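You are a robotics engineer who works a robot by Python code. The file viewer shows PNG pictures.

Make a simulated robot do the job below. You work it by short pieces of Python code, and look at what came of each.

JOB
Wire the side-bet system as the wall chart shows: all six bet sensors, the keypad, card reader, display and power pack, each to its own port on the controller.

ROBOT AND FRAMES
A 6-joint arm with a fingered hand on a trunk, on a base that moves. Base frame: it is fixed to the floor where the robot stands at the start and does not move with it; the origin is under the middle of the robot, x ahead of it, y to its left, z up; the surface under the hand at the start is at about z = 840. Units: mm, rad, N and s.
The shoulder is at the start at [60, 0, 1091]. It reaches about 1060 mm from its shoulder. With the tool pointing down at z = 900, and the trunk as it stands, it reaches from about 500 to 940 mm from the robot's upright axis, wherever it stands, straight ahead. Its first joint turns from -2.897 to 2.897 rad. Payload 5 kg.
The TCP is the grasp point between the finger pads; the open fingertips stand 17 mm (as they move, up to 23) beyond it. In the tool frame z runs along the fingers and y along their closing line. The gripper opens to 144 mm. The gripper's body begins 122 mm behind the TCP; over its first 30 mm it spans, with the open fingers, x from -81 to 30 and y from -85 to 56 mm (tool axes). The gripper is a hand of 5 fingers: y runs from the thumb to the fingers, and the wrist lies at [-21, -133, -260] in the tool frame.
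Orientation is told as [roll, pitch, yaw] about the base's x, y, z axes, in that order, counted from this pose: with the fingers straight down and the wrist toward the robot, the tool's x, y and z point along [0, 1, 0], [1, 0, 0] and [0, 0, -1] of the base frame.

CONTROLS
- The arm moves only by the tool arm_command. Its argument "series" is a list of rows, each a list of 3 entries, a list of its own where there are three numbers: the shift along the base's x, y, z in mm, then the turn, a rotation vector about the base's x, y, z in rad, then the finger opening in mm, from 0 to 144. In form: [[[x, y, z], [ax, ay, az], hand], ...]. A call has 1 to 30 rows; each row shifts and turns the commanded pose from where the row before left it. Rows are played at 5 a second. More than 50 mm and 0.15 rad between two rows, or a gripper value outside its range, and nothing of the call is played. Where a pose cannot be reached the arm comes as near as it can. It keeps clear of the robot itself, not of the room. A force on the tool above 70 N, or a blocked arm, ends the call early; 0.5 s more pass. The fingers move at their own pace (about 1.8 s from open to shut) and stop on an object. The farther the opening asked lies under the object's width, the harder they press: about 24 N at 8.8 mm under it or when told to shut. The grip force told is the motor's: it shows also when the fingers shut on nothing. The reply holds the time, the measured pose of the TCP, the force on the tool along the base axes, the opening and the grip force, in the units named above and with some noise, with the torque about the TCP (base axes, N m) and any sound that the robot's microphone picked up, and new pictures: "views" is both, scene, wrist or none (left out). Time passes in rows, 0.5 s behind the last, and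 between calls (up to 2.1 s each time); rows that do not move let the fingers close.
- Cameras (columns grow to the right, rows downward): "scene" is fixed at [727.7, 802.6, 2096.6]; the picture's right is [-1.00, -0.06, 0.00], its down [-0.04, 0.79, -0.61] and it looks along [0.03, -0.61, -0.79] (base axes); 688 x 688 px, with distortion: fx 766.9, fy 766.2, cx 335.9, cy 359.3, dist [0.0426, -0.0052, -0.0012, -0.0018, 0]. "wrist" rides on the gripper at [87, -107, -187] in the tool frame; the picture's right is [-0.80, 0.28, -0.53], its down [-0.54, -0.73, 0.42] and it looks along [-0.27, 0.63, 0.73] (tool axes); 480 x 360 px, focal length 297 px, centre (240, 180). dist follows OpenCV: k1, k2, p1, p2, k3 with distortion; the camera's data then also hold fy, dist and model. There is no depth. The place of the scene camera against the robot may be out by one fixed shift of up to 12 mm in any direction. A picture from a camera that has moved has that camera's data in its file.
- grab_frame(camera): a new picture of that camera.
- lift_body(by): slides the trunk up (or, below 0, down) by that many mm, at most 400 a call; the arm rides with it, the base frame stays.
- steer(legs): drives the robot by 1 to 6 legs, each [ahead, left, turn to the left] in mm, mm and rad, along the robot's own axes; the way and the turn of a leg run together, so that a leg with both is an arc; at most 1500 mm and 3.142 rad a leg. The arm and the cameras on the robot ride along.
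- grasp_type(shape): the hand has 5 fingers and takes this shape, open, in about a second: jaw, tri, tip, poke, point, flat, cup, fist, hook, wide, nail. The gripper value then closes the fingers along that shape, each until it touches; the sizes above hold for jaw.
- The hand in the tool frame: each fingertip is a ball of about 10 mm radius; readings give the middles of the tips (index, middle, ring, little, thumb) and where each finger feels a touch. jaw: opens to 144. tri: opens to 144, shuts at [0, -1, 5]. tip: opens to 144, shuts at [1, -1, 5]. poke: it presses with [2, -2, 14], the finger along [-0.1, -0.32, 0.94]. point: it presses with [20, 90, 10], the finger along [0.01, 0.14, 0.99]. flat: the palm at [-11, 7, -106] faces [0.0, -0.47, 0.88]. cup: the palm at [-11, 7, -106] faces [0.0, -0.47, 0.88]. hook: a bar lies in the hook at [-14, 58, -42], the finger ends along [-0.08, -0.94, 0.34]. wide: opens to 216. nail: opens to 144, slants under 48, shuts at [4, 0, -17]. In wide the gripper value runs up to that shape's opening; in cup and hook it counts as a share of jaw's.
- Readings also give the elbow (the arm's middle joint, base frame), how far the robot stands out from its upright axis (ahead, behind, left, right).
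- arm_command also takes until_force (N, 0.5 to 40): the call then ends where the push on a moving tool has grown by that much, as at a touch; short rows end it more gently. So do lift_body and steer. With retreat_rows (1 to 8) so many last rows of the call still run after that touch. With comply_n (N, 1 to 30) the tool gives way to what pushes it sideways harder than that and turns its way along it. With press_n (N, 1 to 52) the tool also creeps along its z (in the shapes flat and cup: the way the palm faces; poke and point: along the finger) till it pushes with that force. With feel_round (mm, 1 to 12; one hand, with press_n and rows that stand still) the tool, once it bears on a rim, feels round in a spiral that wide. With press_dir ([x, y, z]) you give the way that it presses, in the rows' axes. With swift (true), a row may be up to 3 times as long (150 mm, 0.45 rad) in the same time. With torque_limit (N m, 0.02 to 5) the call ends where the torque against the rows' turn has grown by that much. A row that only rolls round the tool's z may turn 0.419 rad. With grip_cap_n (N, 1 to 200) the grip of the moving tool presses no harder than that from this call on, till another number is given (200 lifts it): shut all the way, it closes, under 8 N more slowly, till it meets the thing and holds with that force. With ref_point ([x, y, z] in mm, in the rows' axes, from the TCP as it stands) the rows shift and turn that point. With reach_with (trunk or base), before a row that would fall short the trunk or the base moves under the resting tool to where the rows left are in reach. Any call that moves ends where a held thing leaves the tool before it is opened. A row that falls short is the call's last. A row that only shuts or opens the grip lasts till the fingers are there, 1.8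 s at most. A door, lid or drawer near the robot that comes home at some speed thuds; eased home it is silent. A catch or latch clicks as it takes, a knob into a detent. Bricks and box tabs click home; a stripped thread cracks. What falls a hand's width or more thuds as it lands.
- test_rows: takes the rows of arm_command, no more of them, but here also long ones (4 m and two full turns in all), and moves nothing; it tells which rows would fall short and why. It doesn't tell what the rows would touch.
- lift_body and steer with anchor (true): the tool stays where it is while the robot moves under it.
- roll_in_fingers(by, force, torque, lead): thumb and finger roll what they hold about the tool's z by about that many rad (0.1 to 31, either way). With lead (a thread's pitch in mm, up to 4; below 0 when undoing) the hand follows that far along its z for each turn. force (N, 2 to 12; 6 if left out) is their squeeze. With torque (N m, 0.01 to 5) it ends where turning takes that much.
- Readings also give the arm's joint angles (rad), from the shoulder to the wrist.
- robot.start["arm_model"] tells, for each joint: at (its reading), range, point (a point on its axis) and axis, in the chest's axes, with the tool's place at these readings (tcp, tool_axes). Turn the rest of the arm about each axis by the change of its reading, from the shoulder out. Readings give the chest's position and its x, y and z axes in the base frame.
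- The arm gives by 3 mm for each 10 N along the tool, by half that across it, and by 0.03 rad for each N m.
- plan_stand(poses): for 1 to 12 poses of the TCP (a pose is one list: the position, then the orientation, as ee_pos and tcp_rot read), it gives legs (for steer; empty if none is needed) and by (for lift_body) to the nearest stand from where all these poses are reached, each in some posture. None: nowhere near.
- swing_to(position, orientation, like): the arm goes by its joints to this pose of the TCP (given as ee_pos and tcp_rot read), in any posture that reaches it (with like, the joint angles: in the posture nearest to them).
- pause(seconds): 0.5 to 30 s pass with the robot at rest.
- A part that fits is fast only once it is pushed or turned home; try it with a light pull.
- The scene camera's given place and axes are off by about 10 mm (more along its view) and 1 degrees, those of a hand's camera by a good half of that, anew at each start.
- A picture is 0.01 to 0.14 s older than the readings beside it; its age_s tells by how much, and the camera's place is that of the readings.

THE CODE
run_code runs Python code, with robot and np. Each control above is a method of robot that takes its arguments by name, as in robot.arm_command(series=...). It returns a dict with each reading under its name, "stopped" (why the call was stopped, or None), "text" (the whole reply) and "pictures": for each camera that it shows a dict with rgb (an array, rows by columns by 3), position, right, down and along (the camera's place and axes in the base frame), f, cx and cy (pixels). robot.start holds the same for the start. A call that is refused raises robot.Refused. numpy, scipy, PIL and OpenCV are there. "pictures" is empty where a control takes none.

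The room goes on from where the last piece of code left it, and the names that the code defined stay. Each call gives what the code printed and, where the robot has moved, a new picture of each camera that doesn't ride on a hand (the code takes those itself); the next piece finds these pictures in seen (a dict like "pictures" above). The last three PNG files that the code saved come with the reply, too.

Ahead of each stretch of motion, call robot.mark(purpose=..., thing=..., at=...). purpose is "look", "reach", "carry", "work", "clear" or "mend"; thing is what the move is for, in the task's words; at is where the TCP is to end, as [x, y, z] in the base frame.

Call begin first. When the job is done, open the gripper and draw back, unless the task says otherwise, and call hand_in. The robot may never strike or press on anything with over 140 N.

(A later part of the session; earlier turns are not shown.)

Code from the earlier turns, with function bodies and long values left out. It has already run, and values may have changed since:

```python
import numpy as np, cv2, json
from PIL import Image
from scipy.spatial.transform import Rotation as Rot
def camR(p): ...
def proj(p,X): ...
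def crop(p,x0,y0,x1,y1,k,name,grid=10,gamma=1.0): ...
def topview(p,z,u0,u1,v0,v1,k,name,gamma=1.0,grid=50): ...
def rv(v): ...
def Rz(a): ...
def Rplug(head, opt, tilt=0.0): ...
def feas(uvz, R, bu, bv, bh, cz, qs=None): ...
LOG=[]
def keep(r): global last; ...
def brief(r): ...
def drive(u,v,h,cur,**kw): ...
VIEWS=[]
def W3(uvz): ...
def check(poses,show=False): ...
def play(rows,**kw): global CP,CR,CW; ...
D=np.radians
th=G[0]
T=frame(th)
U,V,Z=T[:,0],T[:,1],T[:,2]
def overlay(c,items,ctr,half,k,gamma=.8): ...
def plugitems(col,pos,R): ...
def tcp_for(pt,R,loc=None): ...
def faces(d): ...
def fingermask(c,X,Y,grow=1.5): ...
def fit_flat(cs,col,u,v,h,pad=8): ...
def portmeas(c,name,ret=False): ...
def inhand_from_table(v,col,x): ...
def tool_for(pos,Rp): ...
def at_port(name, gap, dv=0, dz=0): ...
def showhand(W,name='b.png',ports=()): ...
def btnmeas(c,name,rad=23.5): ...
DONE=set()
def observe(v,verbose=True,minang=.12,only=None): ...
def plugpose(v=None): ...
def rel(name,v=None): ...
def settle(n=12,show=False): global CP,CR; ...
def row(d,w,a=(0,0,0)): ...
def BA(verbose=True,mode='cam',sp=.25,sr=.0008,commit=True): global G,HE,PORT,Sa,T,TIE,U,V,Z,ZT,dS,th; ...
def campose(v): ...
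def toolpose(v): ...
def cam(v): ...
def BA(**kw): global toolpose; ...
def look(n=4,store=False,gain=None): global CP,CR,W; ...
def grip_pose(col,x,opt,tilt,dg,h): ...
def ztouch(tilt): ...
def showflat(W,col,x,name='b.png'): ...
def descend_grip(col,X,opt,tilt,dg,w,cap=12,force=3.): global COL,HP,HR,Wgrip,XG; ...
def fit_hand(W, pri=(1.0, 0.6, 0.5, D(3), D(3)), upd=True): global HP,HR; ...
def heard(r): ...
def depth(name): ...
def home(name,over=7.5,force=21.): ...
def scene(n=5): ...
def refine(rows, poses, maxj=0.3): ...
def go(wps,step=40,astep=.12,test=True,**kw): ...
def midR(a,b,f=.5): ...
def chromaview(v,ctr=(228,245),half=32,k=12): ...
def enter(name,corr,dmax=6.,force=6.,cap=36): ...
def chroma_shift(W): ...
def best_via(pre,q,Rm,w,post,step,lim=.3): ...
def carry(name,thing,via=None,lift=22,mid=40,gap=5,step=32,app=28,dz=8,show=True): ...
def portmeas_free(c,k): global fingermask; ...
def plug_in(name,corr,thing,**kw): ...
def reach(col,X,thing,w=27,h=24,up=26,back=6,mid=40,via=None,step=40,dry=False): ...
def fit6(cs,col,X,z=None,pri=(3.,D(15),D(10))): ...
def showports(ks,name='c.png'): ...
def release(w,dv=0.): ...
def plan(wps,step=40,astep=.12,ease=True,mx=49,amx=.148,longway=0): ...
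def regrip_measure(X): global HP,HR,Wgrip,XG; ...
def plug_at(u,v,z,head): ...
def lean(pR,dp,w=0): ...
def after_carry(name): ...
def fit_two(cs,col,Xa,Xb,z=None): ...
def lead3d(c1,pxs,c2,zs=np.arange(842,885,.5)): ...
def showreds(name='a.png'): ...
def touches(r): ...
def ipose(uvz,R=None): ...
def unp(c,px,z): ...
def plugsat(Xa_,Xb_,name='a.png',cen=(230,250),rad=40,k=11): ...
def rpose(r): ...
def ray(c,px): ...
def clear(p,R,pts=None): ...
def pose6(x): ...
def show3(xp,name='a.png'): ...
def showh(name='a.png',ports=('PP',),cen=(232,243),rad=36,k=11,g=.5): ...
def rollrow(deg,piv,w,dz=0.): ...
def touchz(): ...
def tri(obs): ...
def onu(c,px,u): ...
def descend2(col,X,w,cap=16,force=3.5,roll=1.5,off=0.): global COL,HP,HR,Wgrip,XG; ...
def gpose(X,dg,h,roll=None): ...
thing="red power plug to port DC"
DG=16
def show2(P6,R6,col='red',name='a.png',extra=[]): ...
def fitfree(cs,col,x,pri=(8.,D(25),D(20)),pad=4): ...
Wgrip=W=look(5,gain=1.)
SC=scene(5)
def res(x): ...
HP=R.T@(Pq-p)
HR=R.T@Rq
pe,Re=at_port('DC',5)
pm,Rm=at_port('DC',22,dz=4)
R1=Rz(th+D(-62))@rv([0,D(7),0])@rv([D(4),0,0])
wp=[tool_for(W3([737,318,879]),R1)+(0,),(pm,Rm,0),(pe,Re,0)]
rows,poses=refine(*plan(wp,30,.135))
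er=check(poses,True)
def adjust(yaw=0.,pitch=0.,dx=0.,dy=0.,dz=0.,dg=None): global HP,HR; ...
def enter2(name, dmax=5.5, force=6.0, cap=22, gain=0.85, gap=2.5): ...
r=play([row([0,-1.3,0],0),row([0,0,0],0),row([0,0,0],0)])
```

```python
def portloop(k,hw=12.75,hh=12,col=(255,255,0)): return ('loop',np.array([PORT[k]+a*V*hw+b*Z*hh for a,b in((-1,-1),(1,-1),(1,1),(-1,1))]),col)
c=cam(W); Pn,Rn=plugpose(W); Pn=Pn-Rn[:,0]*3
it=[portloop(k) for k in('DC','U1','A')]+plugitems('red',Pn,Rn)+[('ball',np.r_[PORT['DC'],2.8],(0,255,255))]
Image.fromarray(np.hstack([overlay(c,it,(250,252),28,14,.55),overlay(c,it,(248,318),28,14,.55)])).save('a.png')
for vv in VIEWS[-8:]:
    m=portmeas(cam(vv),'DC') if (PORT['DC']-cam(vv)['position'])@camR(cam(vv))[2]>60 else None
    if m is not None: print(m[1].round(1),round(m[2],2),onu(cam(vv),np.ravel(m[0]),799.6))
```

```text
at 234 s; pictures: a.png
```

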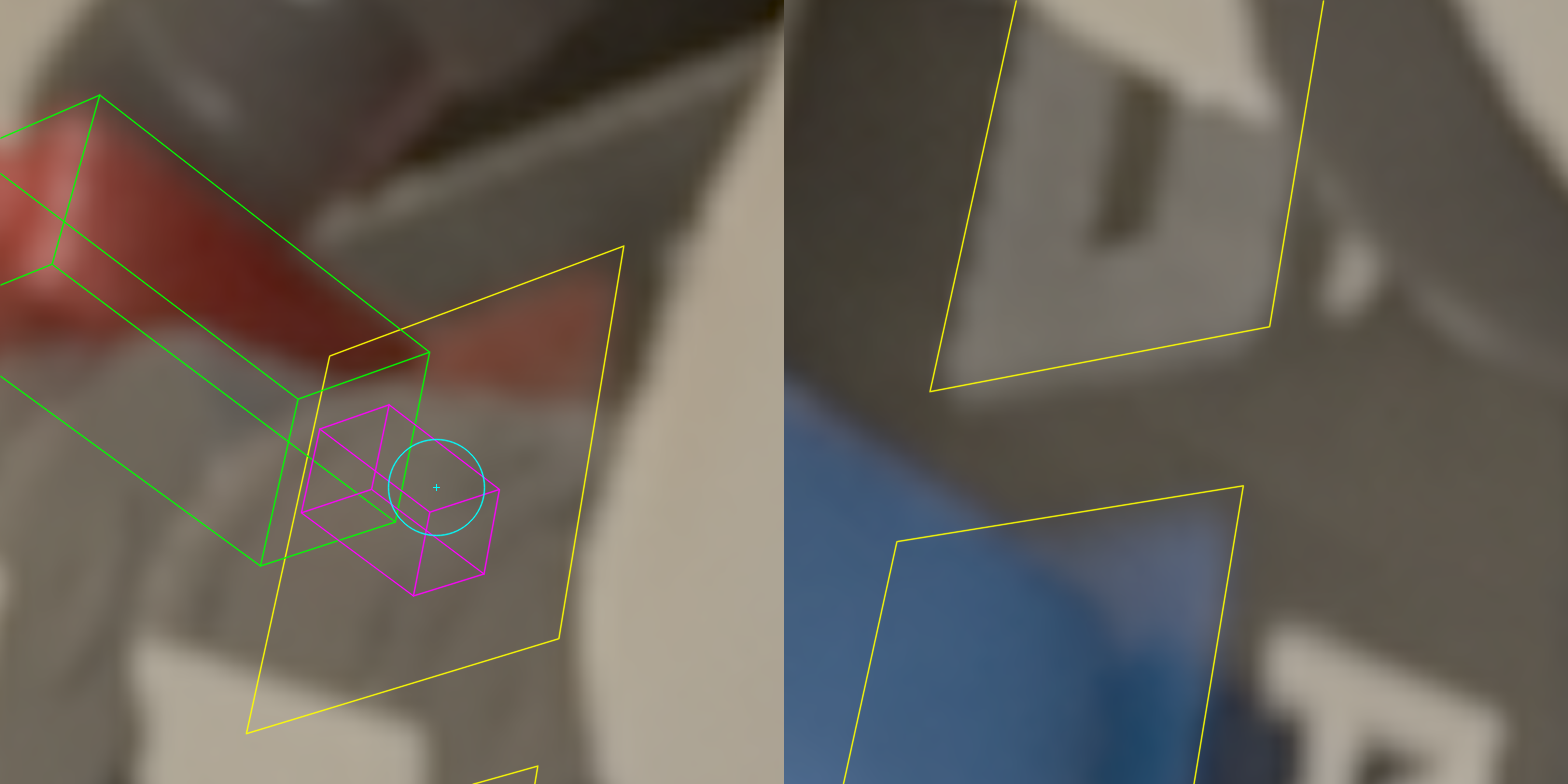

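```python
rows=[row([2.,.5,0],0)]+[row([2.3,0,0],0)]*5
r=play(rows,until_force=11.); brief(r); look(4,gain=1.); print('depth',depth('DC').round(1),heard(r),r.get('touch'),r['fingertips']); showh(ports=('DC',),cen=(238,245))
```

```text
t 235.3 uvz [784.9 292.9 878.7] rot [-0.175, -0.127, 1.211] F(uvz) [ 1.8 -1.   2.6] w 6.2 g 22.0 stop stopped in row 5: the force on the tool changed by as much as was asked; the commanded pose now lies on the row's line, as far along as the tool got
depth [ 9.7 -0.1  0.2] ['heard: snap'] [[3.9, 4.6, 6.1], None, None, None, [1.7, -7.1, 4.7]] [[4.0, 12.1, 6.0], [-12.1, -3.1, -82.8], [-36.1, -5.8, -93.6], [-51.7, -6.8, -99.6], [2.2, -15.2, 4.1]]
at 235 s; pictures: scene, a.png
```

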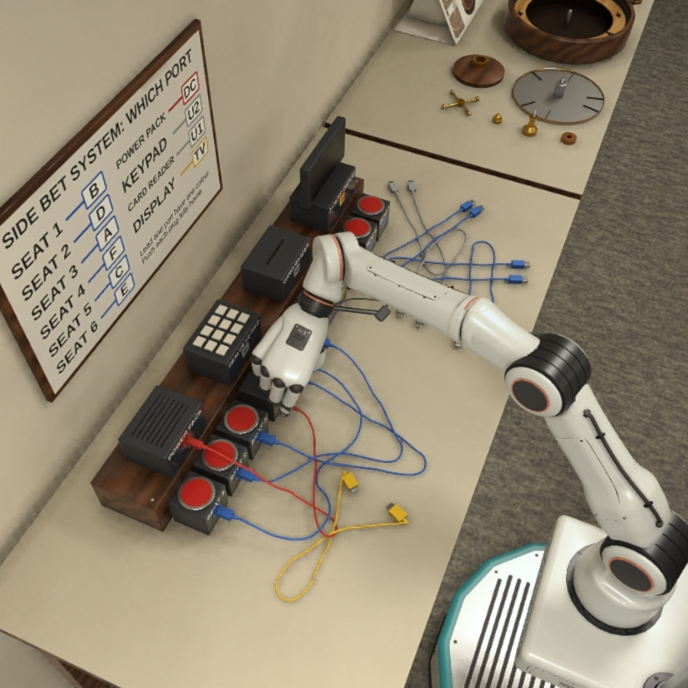

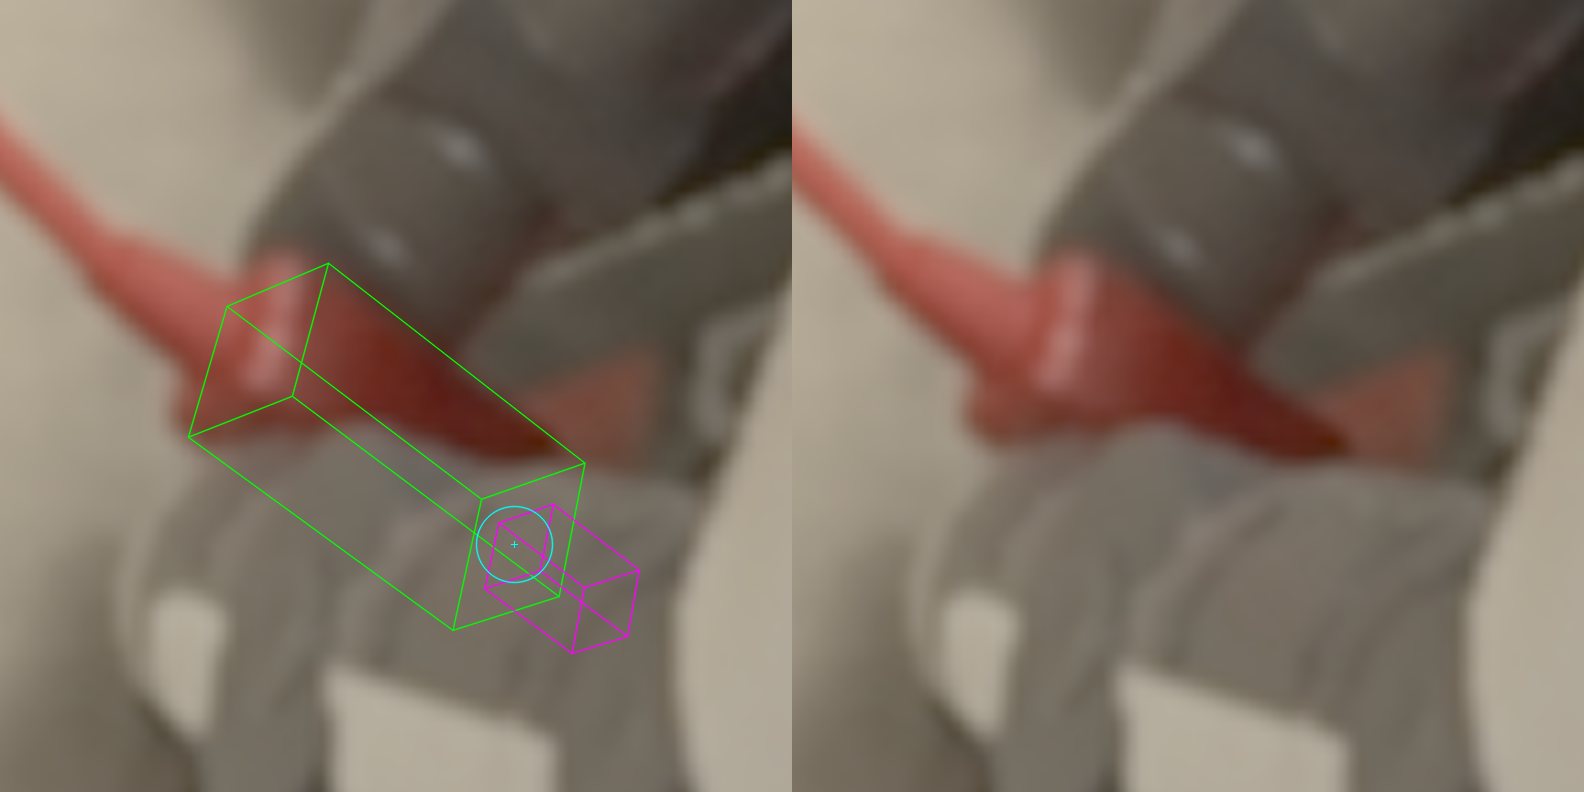

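```python
DONE.add('DC'); SC0=SC
robot.mark(purpose="clear",thing="red power plug in DC",at=(CP+Z*25).round().tolist())
r=play([row([.7,0,0],20)]); brief(r); look(4,gain=1.); showh('b.png',ports=('DC',),cen=(240,250))
topview(SC0,844,430,890,-460,60,2.9,'a.png',grid=20,gamma=1.1)
```

```text
t 236.8 uvz [785.3 293.1 878.3] rot [-0.185, -0.122, 1.213] F(uvz) [-0.2 -1.   0.4] w 21.0 g 0.0 stop None
at 237 s; pictures: scene, b.png, a.png
```

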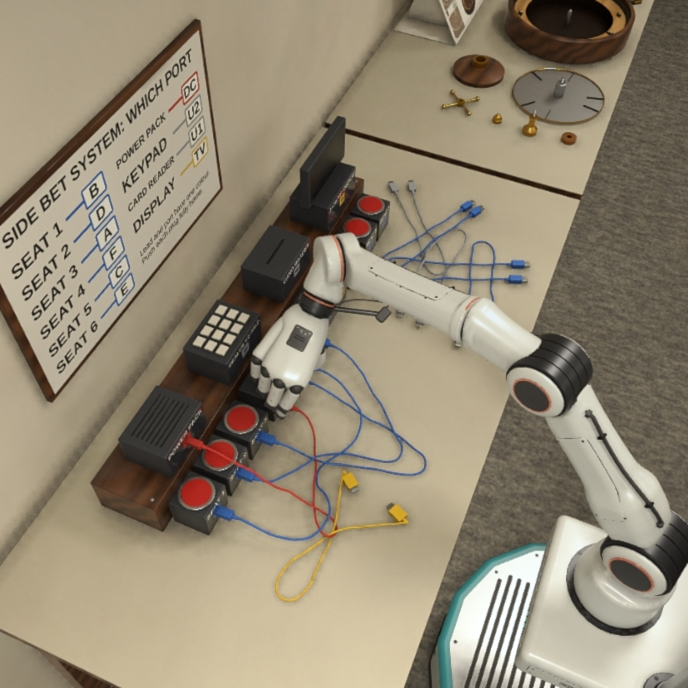

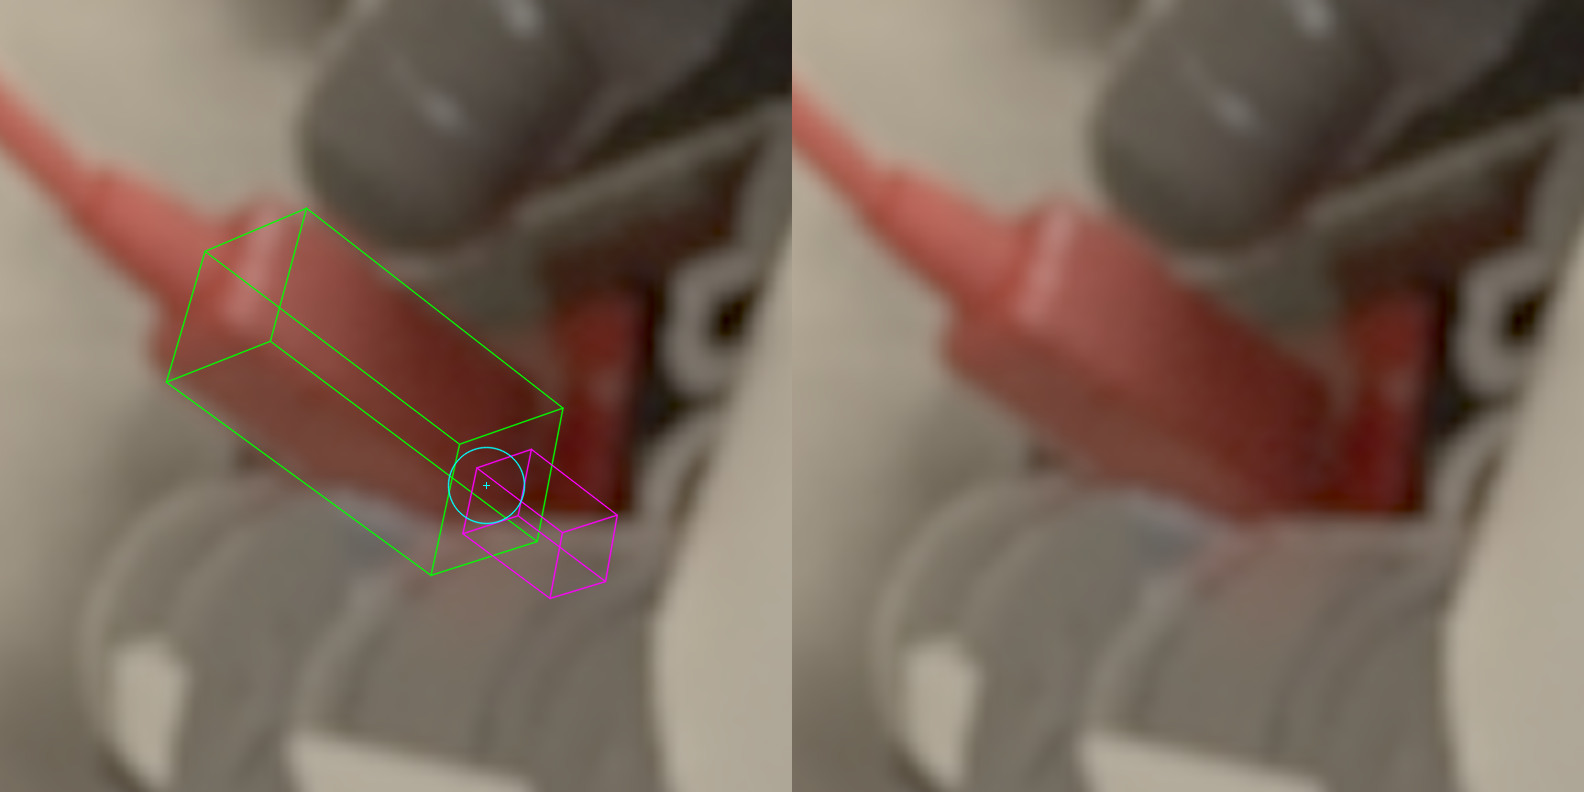

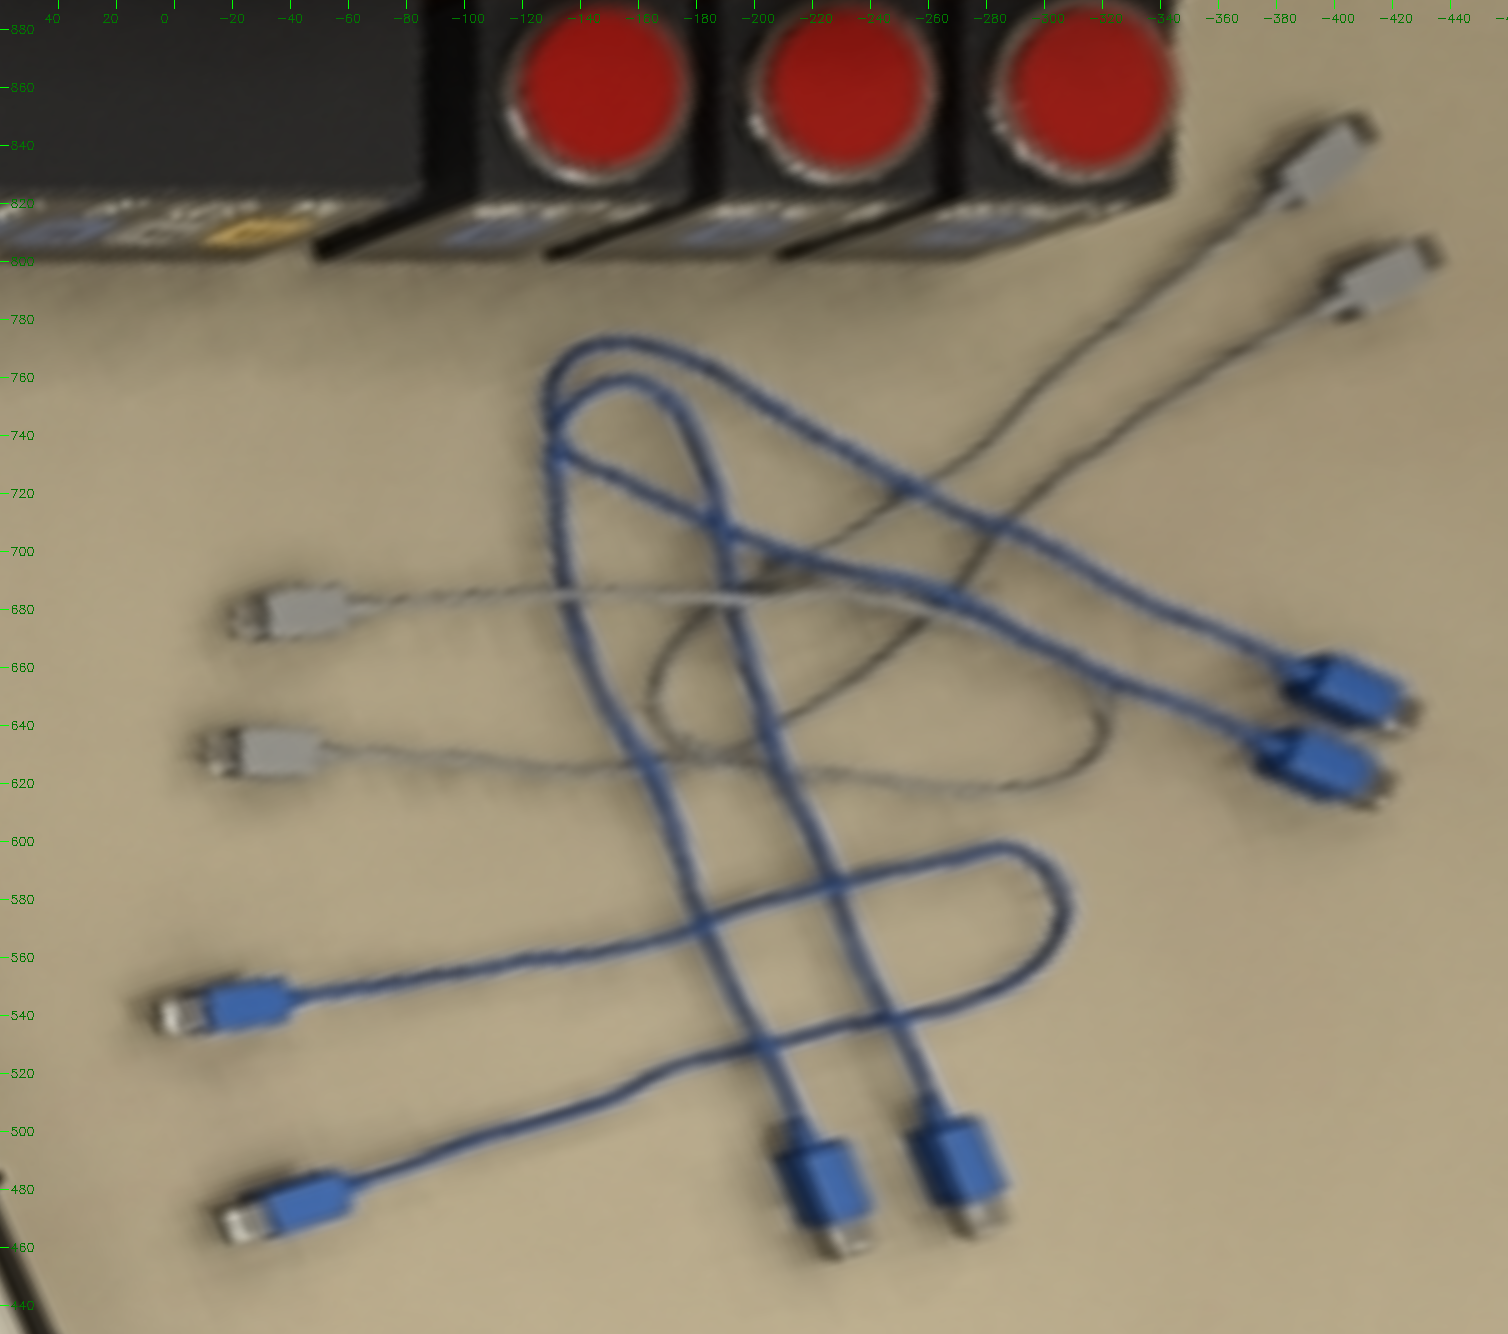

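```python
for i,r in enumerate(LOG[:10]):
    print(i,r.get('time'),r['shape'],'w',r['gripper_width'],'g',r['grip_force'],(np.array(r['ee_pos'])@T).round(1),r['tcp_rot'],'F',r['wrist_force'],[r['fingertips'][k] for k in(0,1,4)],r.get('touch'),r['stopped'])
print([ (i,v['read']['shape'],v['read']['gripper_width']) for i,v in enumerate(VIEWS[:10])])
print(len(VIEWS)); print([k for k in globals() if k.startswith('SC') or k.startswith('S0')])
```

```text
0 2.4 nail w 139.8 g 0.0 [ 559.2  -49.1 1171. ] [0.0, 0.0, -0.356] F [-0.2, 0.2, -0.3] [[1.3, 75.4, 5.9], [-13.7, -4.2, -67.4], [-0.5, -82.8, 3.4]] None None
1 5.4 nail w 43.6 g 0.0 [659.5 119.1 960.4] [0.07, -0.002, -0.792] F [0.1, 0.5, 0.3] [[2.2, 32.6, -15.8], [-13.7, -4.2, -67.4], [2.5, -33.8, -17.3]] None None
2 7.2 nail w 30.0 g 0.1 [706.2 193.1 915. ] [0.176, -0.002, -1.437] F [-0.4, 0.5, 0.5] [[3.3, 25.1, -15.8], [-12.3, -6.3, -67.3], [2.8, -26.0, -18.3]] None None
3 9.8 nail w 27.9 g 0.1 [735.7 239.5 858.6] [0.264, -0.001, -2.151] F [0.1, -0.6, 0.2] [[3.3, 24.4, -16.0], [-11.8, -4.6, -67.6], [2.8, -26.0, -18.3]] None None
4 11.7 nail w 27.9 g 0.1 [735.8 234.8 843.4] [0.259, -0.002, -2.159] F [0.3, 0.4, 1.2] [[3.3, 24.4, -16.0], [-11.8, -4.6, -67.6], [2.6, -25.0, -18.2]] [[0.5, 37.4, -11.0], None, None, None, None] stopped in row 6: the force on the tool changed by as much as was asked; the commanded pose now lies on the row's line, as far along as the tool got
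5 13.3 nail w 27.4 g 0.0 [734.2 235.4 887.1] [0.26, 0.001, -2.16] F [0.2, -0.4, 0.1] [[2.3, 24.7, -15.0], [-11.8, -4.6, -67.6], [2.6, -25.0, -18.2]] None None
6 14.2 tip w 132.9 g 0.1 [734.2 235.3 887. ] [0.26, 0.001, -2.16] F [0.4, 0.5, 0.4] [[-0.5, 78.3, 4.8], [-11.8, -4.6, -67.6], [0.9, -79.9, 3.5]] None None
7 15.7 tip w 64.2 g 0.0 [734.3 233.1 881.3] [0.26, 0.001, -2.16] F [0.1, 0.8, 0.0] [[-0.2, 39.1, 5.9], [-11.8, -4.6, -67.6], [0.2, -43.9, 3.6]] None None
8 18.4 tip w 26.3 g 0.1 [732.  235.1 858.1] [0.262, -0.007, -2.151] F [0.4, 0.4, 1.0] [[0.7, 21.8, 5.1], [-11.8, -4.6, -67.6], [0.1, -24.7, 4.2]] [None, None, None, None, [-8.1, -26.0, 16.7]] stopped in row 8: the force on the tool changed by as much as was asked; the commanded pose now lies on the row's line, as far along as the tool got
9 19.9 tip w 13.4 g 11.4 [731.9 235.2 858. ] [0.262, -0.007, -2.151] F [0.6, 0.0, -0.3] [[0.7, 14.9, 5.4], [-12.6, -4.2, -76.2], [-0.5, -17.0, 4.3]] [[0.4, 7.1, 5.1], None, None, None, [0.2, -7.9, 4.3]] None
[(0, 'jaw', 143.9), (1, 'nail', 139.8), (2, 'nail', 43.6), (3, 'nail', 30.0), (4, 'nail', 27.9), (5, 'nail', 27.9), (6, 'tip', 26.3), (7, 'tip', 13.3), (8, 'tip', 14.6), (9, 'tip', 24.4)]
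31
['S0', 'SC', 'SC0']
at 237 s; pictures: none, as the robot has not moved
```

```python
RP={}
for nm,col,X in(('b4a','blue',(540,-10,98)),('b4b','blue',(470,-30,108)),('b5a','blue',(467,-225,-160)),('b5b','blue',(476,-271,-160)),('b6a','blue',(619,-404,-110)),('b6b','blue',(645,-413,-110))):
    RP[nm]=fit_flat([SC0],col,X[0],X[1],D(X[2])); print(nm,RP[nm][:2].round(1),np.degrees(RP[nm][2]).round(1))
RP.update(g1a=np.array([679,-29,D(92)]),g1b=np.array([630,-21,D(89)]),g2a=np.array([841,-402,D(-52)]),g2b=np.array([800,-424,D(-65)]),ya=np.array([606,388,D(160)]),yb=np.array([520,420,D(50)]))
print([j['range'] for j in robot.start['arm_model']['joints']] if 'joints' in robot.start['arm_model'] else robot.start['arm_model'])
def tasks():
    L=[]
    for nm,opt in(('b4a','A'),('b4b','A'),('b5a','B'),('b5b','B'),('b6a','B'),('b6b','B'),('g1a','A'),('g1b','A'),('g2a','B'),('g2b','B'),('ya','A'),('yb','A')):
        p,R=grip_pose('blue',RP[nm],opt,D(8),18,853); L.append((nm,p@T,R))
    for nm,opt,tl in(('C','A',8),('S5','A',8),('F','B',8),('S4','B',8),('E','B',8),('S6','B',8),('U1','A',8),('U2','B',8),('KP','B',12),('CR','A',10),('TV','A',8),('DP','A',15)):
        R=Rplug(0,opt,D(tl)); L.append((nm+opt,tcp_for(PORT[nm]-U*18+Z*7,R)@T,R))
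    return L
TK=tasks()
for bu,bv,cz in((57,-20,900),(57,-80,900),(30,-60,900),(30,-60,980),(57,-120,950)):
    o=[]
    for nm,p,R in TK:
        f=feas(p,R,bu,bv,th,cz); o.append(nm+(':--' if f is None else ':%.2f'%f[1]))
    print(bu,bv,cz,' '.join(o))
```

```text
b4a [540.5  -7.2] 98.3
b4b [470.3 -28.6] 108.4
b5a [ 469.1 -226.2] -159.6
b5b [ 476.7 -272.1] -159.3
b6a [ 620.2 -400.8] -115.6
b6b [ 644.1 -410.2] -119.1
{'at': [0.62483, -0.20612, 0.0, 1.9052, 0.14992, 1.10602, -1.09746], 'range': [[-2.86234, 2.86234], [-1.46608, 2.05949], [0.0, 0.0], [0.03491, 2.56563], [-2.86234, 2.86234], [-2.86234, 2.86234], [-3.00197, 3.00197]], 'point': [[59.6, 0.0, -171.4], [59.6, 0.0, 0.3], [41.9, 12.8, 104.1], [31.8, 20.0, 354.5], [141.5, -59.1, 376.6], [365.9, -220.9, 341.0], [408.0, -220.9, 285.1]], 'axis': [[0.0004, 0.0, -1.0], [0.5849, 0.8111, 0.0002], [0.0, 0.0, 0.0], [0.5849, 0.8111, 0.0002], [0.8045, -0.5801, -0.1276], [0.9166, 0.3946, 0.0647], [0.6021, -0.0001, -0.7984]], 'slides': [False, False, False, False, False, False, False], 'tcp': [499.3, -199.7, 80.8], 'tool_axes': [[0.0001, 1.0, 0.0], [1.0, -0.0001, 0.0004], [0.0004, 0.0, -1.0]]}
57 -20 900 b4a:0.25 b4b:0.30 b5a:0.40 b5b:0.37 b6a:0.23 b6b:0.25 g1a:0.24 g1b:0.22 g2a:-- g2b:0.20 ya:0.34 yb:0.36 CA:0.18 S5A:0.30 FB:0.27 S4B:0.22 EB:0.27 S6B:-- U1A:-- U2B:0.26 KPB:-- CRA:-- TVA:0.28 DPA:0.19
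57 -80 900 b4a:0.21 b4b:0.26 b5a:0.43 b5b:0.41 b6a:0.22 b6b:0.24 g1a:0.22 g1b:0.20 g2a:0.18 g2b:0.26 ya:0.31 yb:0.32 CA:0.11 S5A:0.29 FB:0.27 S4B:0.25 EB:0.27 S6B:0.12 U1A:-- U2B:0.27 KPB:-- CRA:-- TVA:0.25 DPA:0.19
30 -60 900 b4a:0.22 b4b:0.28 b5a:0.43 b5b:0.40 b6a:0.24 b6b:0.25 g1a:0.24 g1b:0.21 g2a:-- g2b:0.20 ya:0.31 yb:0.33 CA:0.05 S5A:0.27 FB:0.23 S4B:0.19 EB:0.22 S6B:-- U1A:-- U2B:0.22 KPB:-- CRA:-- TVA:0.23 DPA:0.12
30 -60 980 b4a:0.16 b4b:0.24 b5a:0.39 b5b:0.36 b6a:0.16 b6b:0.18 g1a:0.16 g1b:0.13 g2a:0.13 g2b:0.24 ya:0.31 yb:0.34 CA:0.14 S5A:0.30 FB:0.26 S4B:0.24 EB:0.26 S6B:0.05 U1A:-- U2B:0.26 KPB:-- CRA:-- TVA:0.26 DPA:0.20
57 -120 950 b4a:0.15 b4b:0.20 b5a:0.44 b5b:0.41 b6a:0.17 b6b:0.19 g1a:0.16 g1b:0.14 g2a:0.24 g2b:0.29 ya:0.30 yb:0.31 CA:0.09 S5A:0.31 FB:0.29 S4B:0.28 EB:0.28 S6B:0.21 U1A:-- U2B:0.29 KPB:-- CRA:-- TVA:0.25 DPA:0.22
at 237 s; pictures: none, as the robot has not moved
```

```python
def sharp(p,s=1.0,a=1.3):
    q=dict(p); im=p['f32']; q['f32']=im+a*(im-cv2.GaussianBlur(im,(0,0),s)); return q
topview(sharp(SC0),844,500,640,-320,-140,7,'a.png',grid=20,gamma=1.0)
topview(sharp(SC0),844,610,790,-330,-110,6,'b.png',grid=20,gamma=1.0)
for i,v in enumerate(VIEWS):
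    c=cam(v); P=W3([555,-215,844]); d=(P-c['position'])
    if d@camR(c)[2]>50:
        q=proj(c,P[None])[0]
        if 0<q[0]<480 and 0<q[1]<360: print(i,q.round(0),np.linalg.norm(d).round(0))
```

```text
1 [213. 344.] 583.0
2 [413. 357.] 545.0
3 [437. 196.] 612.0
4 [349.  39.] 639.0
5 [352.  31.] 629.0
6 [346.  41.] 634.0
7 [363.  48.] 747.0
8 [381.  50.] 782.0
9 [336.  62.] 600.0
14 [411. 303.] 689.0
16 [392.  31.] 931.0
at 237 s; pictures: a.png, b.png
```

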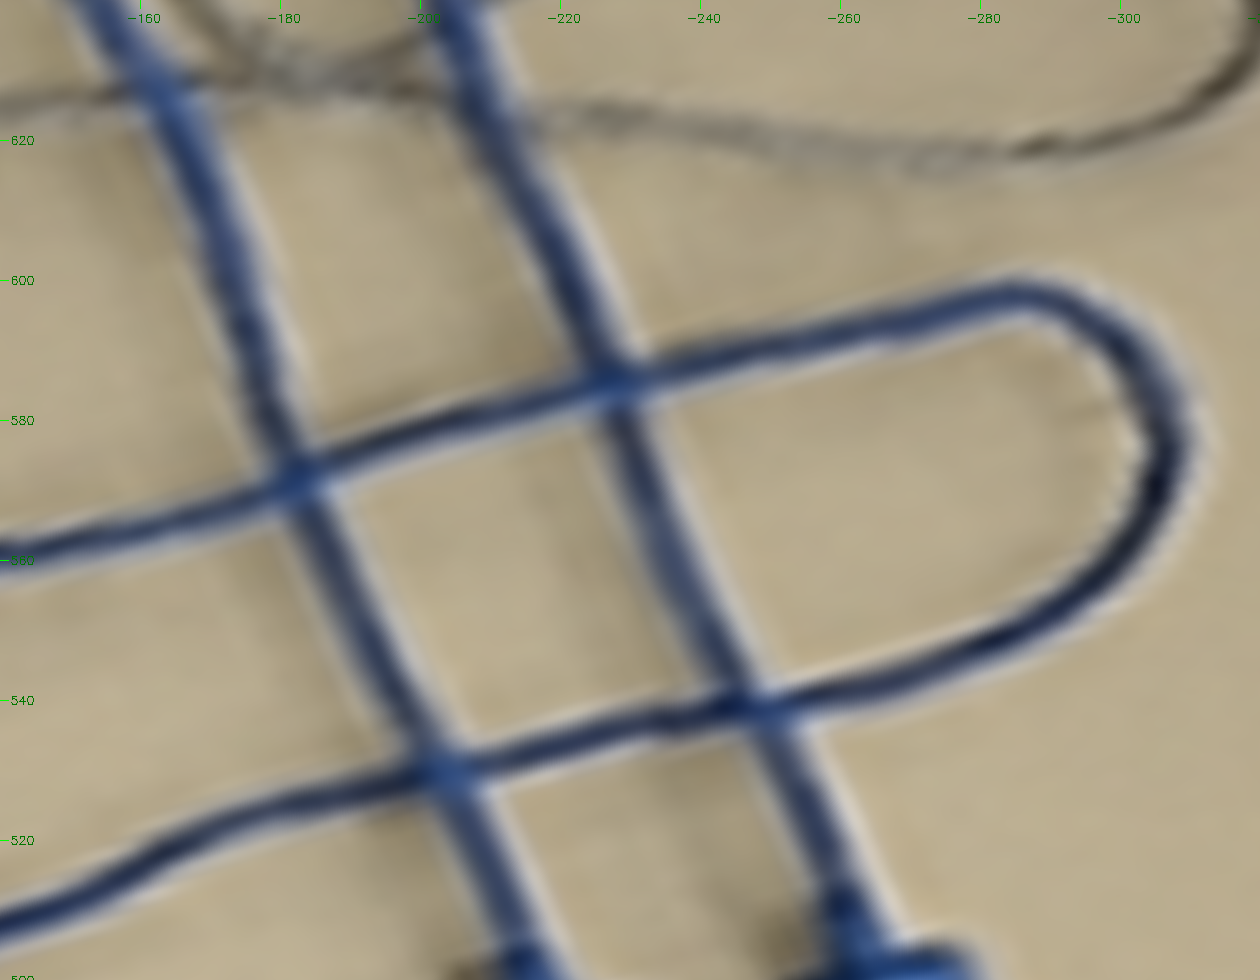

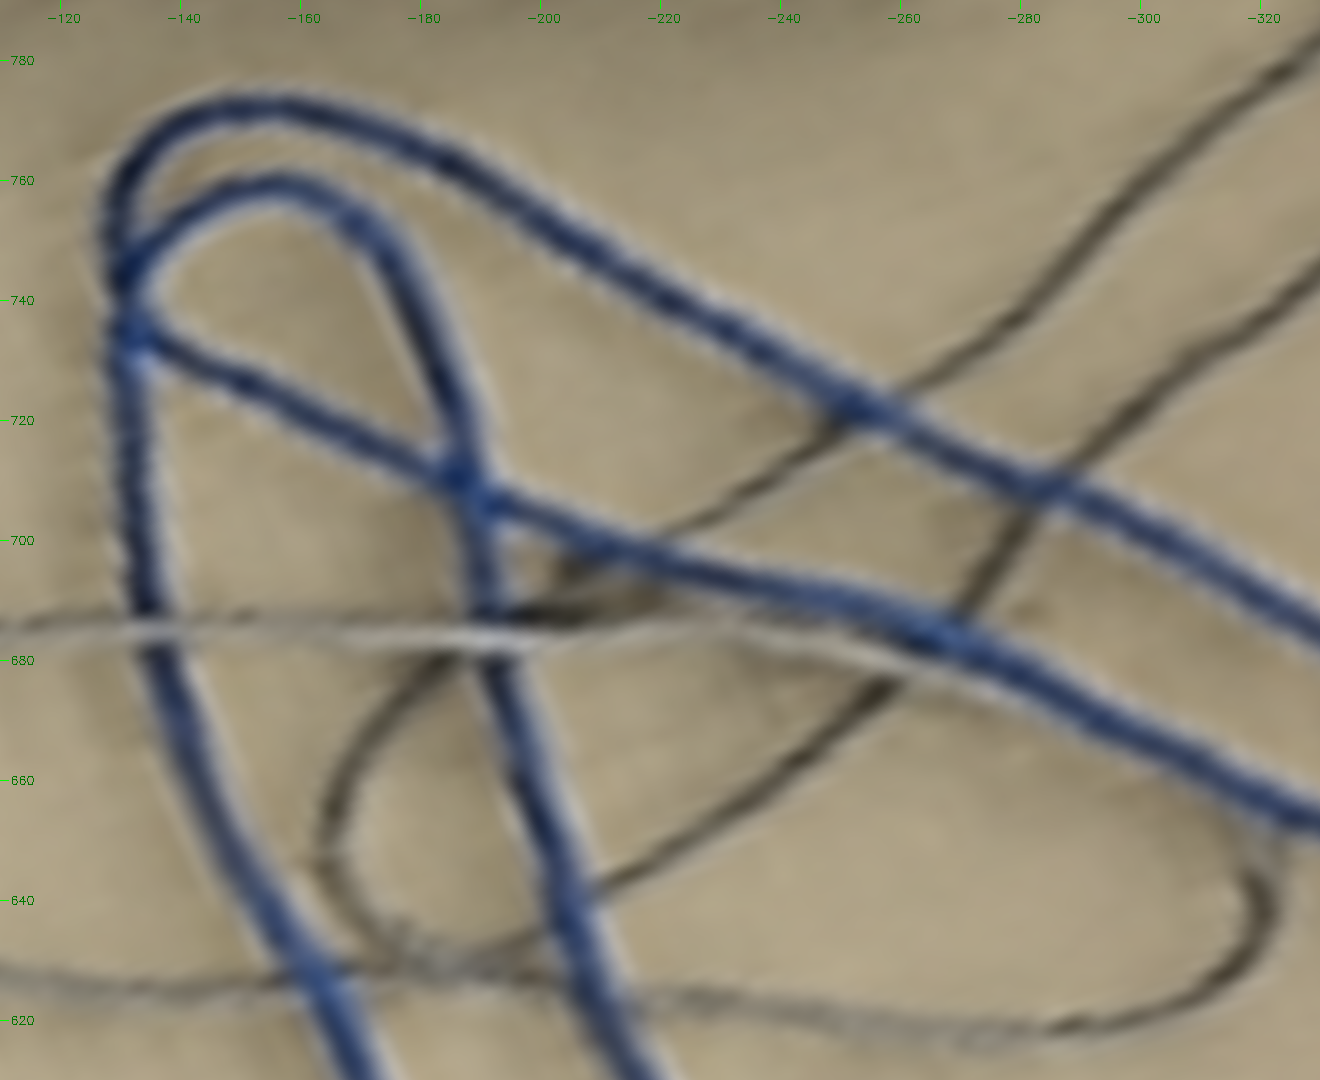

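```python
OPT='A'; TL=D(5); DG=17; BV=120.
pg,Rg=grip_pose('grey',RP['g1a'],OPT,TL,DG,ztouch(TL)+62); pg=pg+V*(317.5-BV)
print(feas(tcp_for(PORT['U1']-U*17+Z*7,Rplug(0,'A',TL))@T,Rplug(0,'A',TL),60,BV,th,900))
robot.mark(purpose="reach",thing="grey card reader plug (for U1)",at=grip_pose('grey',RP['g1a'],OPT,TL,DG,ztouch(TL))[0].round().tolist())
wp=[(CP+Z*30-U*5,CR,23),(W3([735,235,935]),midR(CR,Rg),26),(pg,Rg,26)]
rows,poses=refine(*plan(wp,42,.135)); er=check(poses); print(len(rows),er,min(clear(*x)[0] for x in poses))
r=go(wp,42,.135)
look(4,store=True); crop(W,0,0,480,360,3,'a.png',20,.7)
r=drive(60,BV,th,last['robot x, y, heading']); brief(r); x,y,h=r['robot x, y, heading']; print((np.array([x,y,0])@T).round(1),np.degrees(h-th).round(1))
look(5,store=True,gain=1.); SC=scene(6); crop(W,0,0,480,360,3,'b.png',20,.7)
```

```text
(array([-0.414,  0.724,  0.   ,  0.934, -1.321,  2.069,  1.308]), np.float64(0.194683890999207))
16 (np.float64(3.317283146585504e-05), np.float64(0.1494290140999599), array([ 0.47 ,  0.097,  0.   ,  1.742,  0.256,  0.95 , -0.99 ])) 11.8
t 240.5 uvz [679.  150.  917.8] rot [0.092, -0.003, -0.319] F(uvz) [ 1.  -0.3  0.3] w 24.9 g 0.1 stop None
t 242.3 uvz [681.2 -46.8 918.9] rot [0.094, 0.0, -0.316] F(uvz) [-0.1 -0.3  0.2] w 24.9 g 0.1 stop None
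[ 65.7 119.4   0. ] -0.2
at 242 s; pictures: scene, a.png, b.png
```

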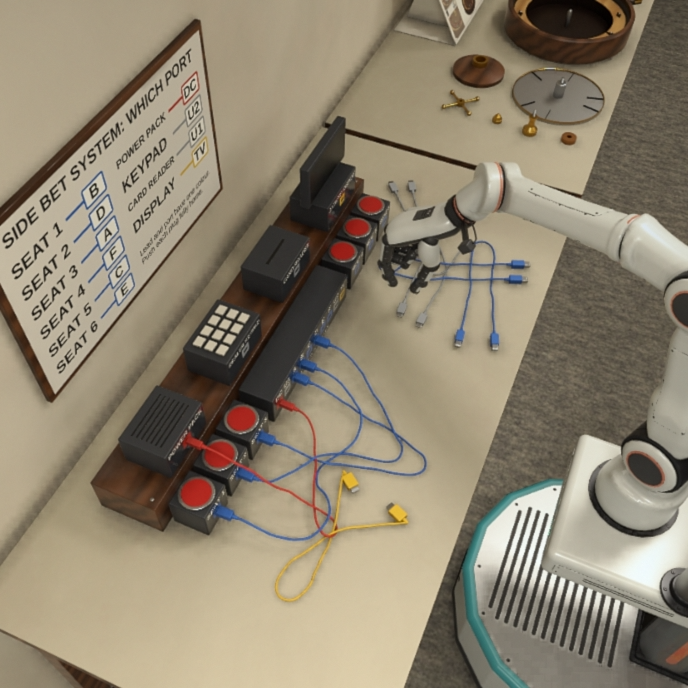

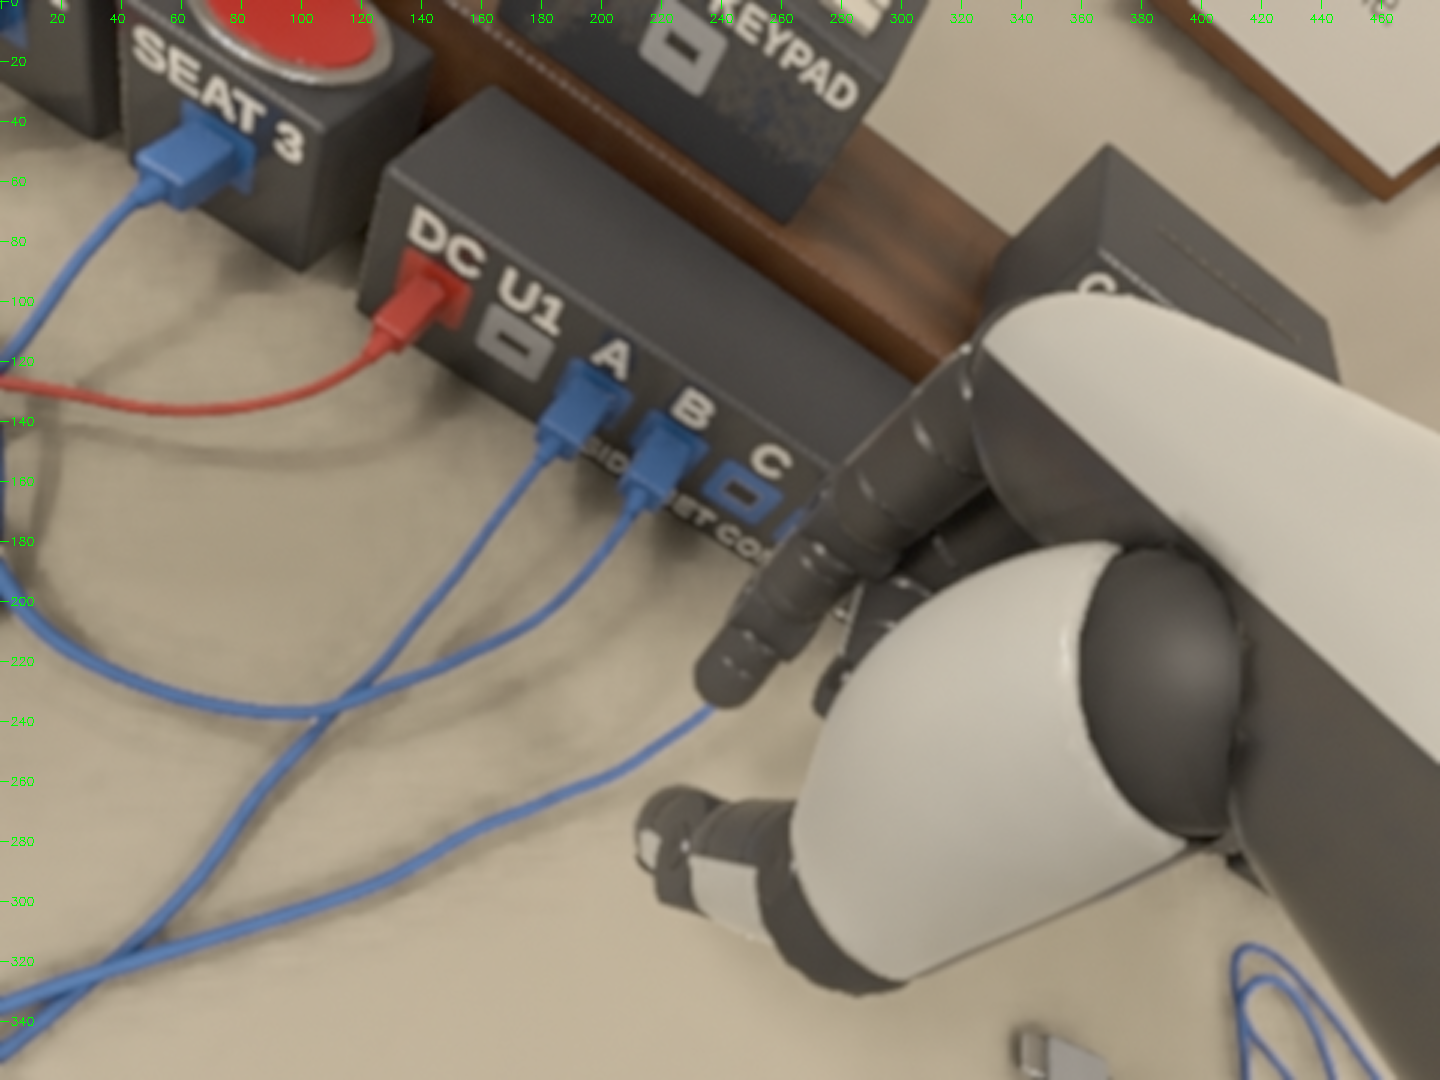

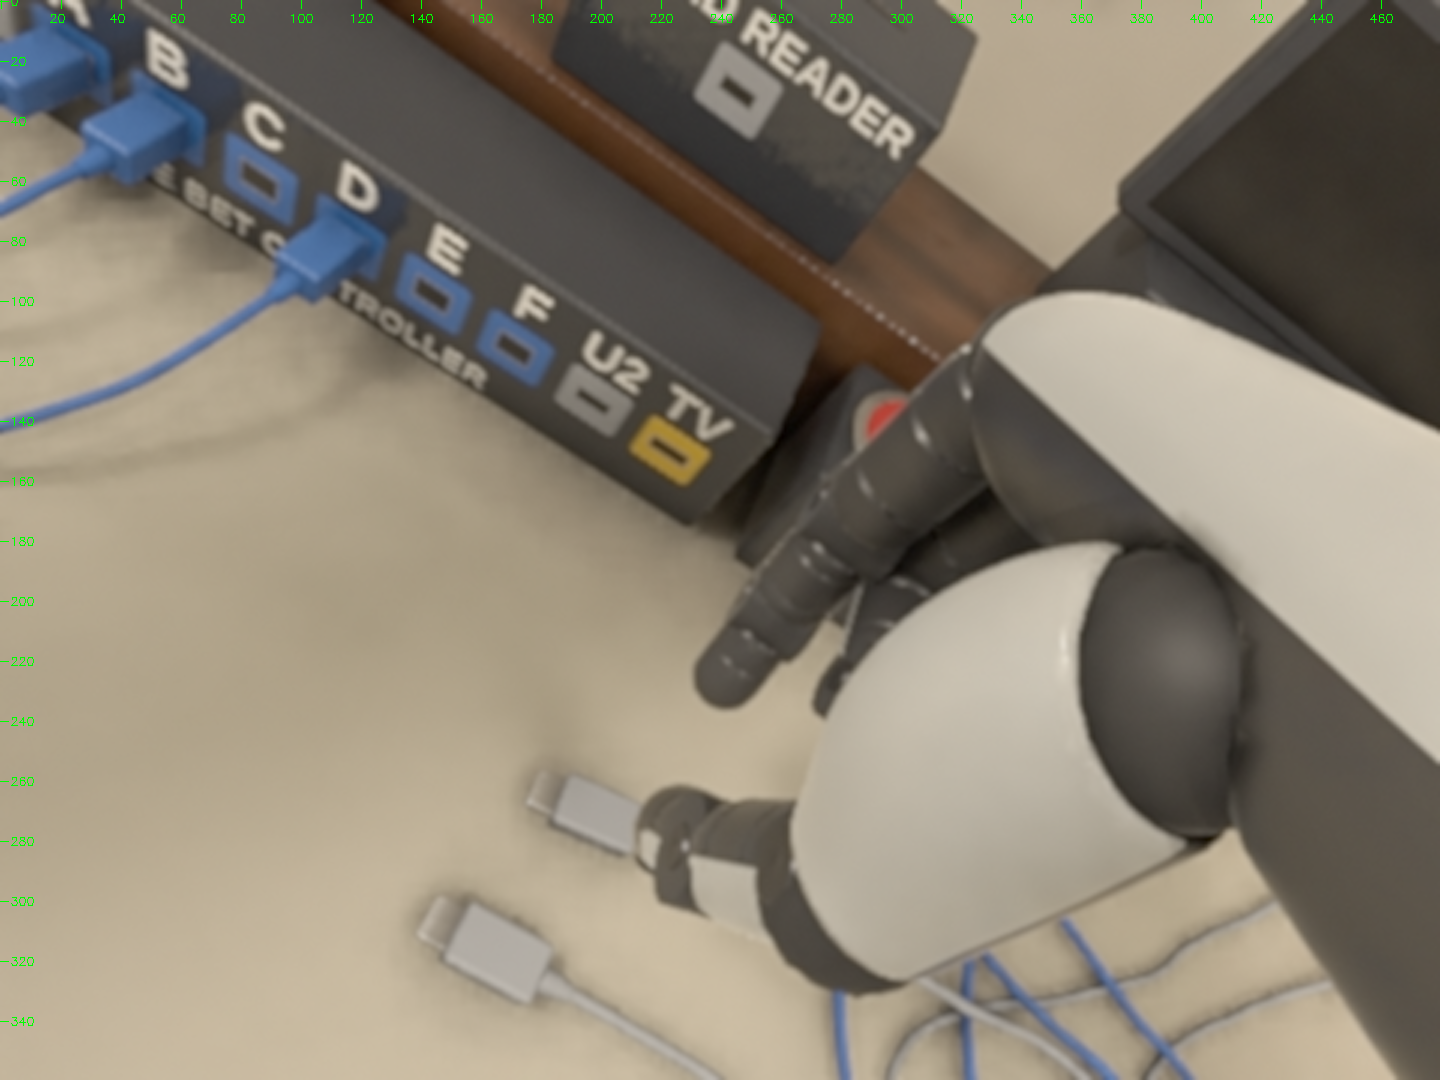

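```python
observe(W); observe(VIEWS[-2])
crop(W,130,285,200,345,13,'a.png',5,.9); crop(SC,390,295,440,335,20,'b.png',5,1.); crop(W,165,245,225,295,14,'c.png',5,.9)
```

```text
C [0.4 0.8 2.5] 0.07 | E [0.2 0.8 2. ] 0.05 | F [0.2 0.8 2. ] 0.04 | U2 [0.1 0.5 2.5] 0.10 | TV [0.2 0.8 1.7] 0.04 | CR [0.6 1.  1.4] 0.10
U1 [-0.1  0.1  2.5] 0.10 | C [-0.4  0.3  2.1] 0.05
at 242 s; pictures: a.png, b.png, c.png
```

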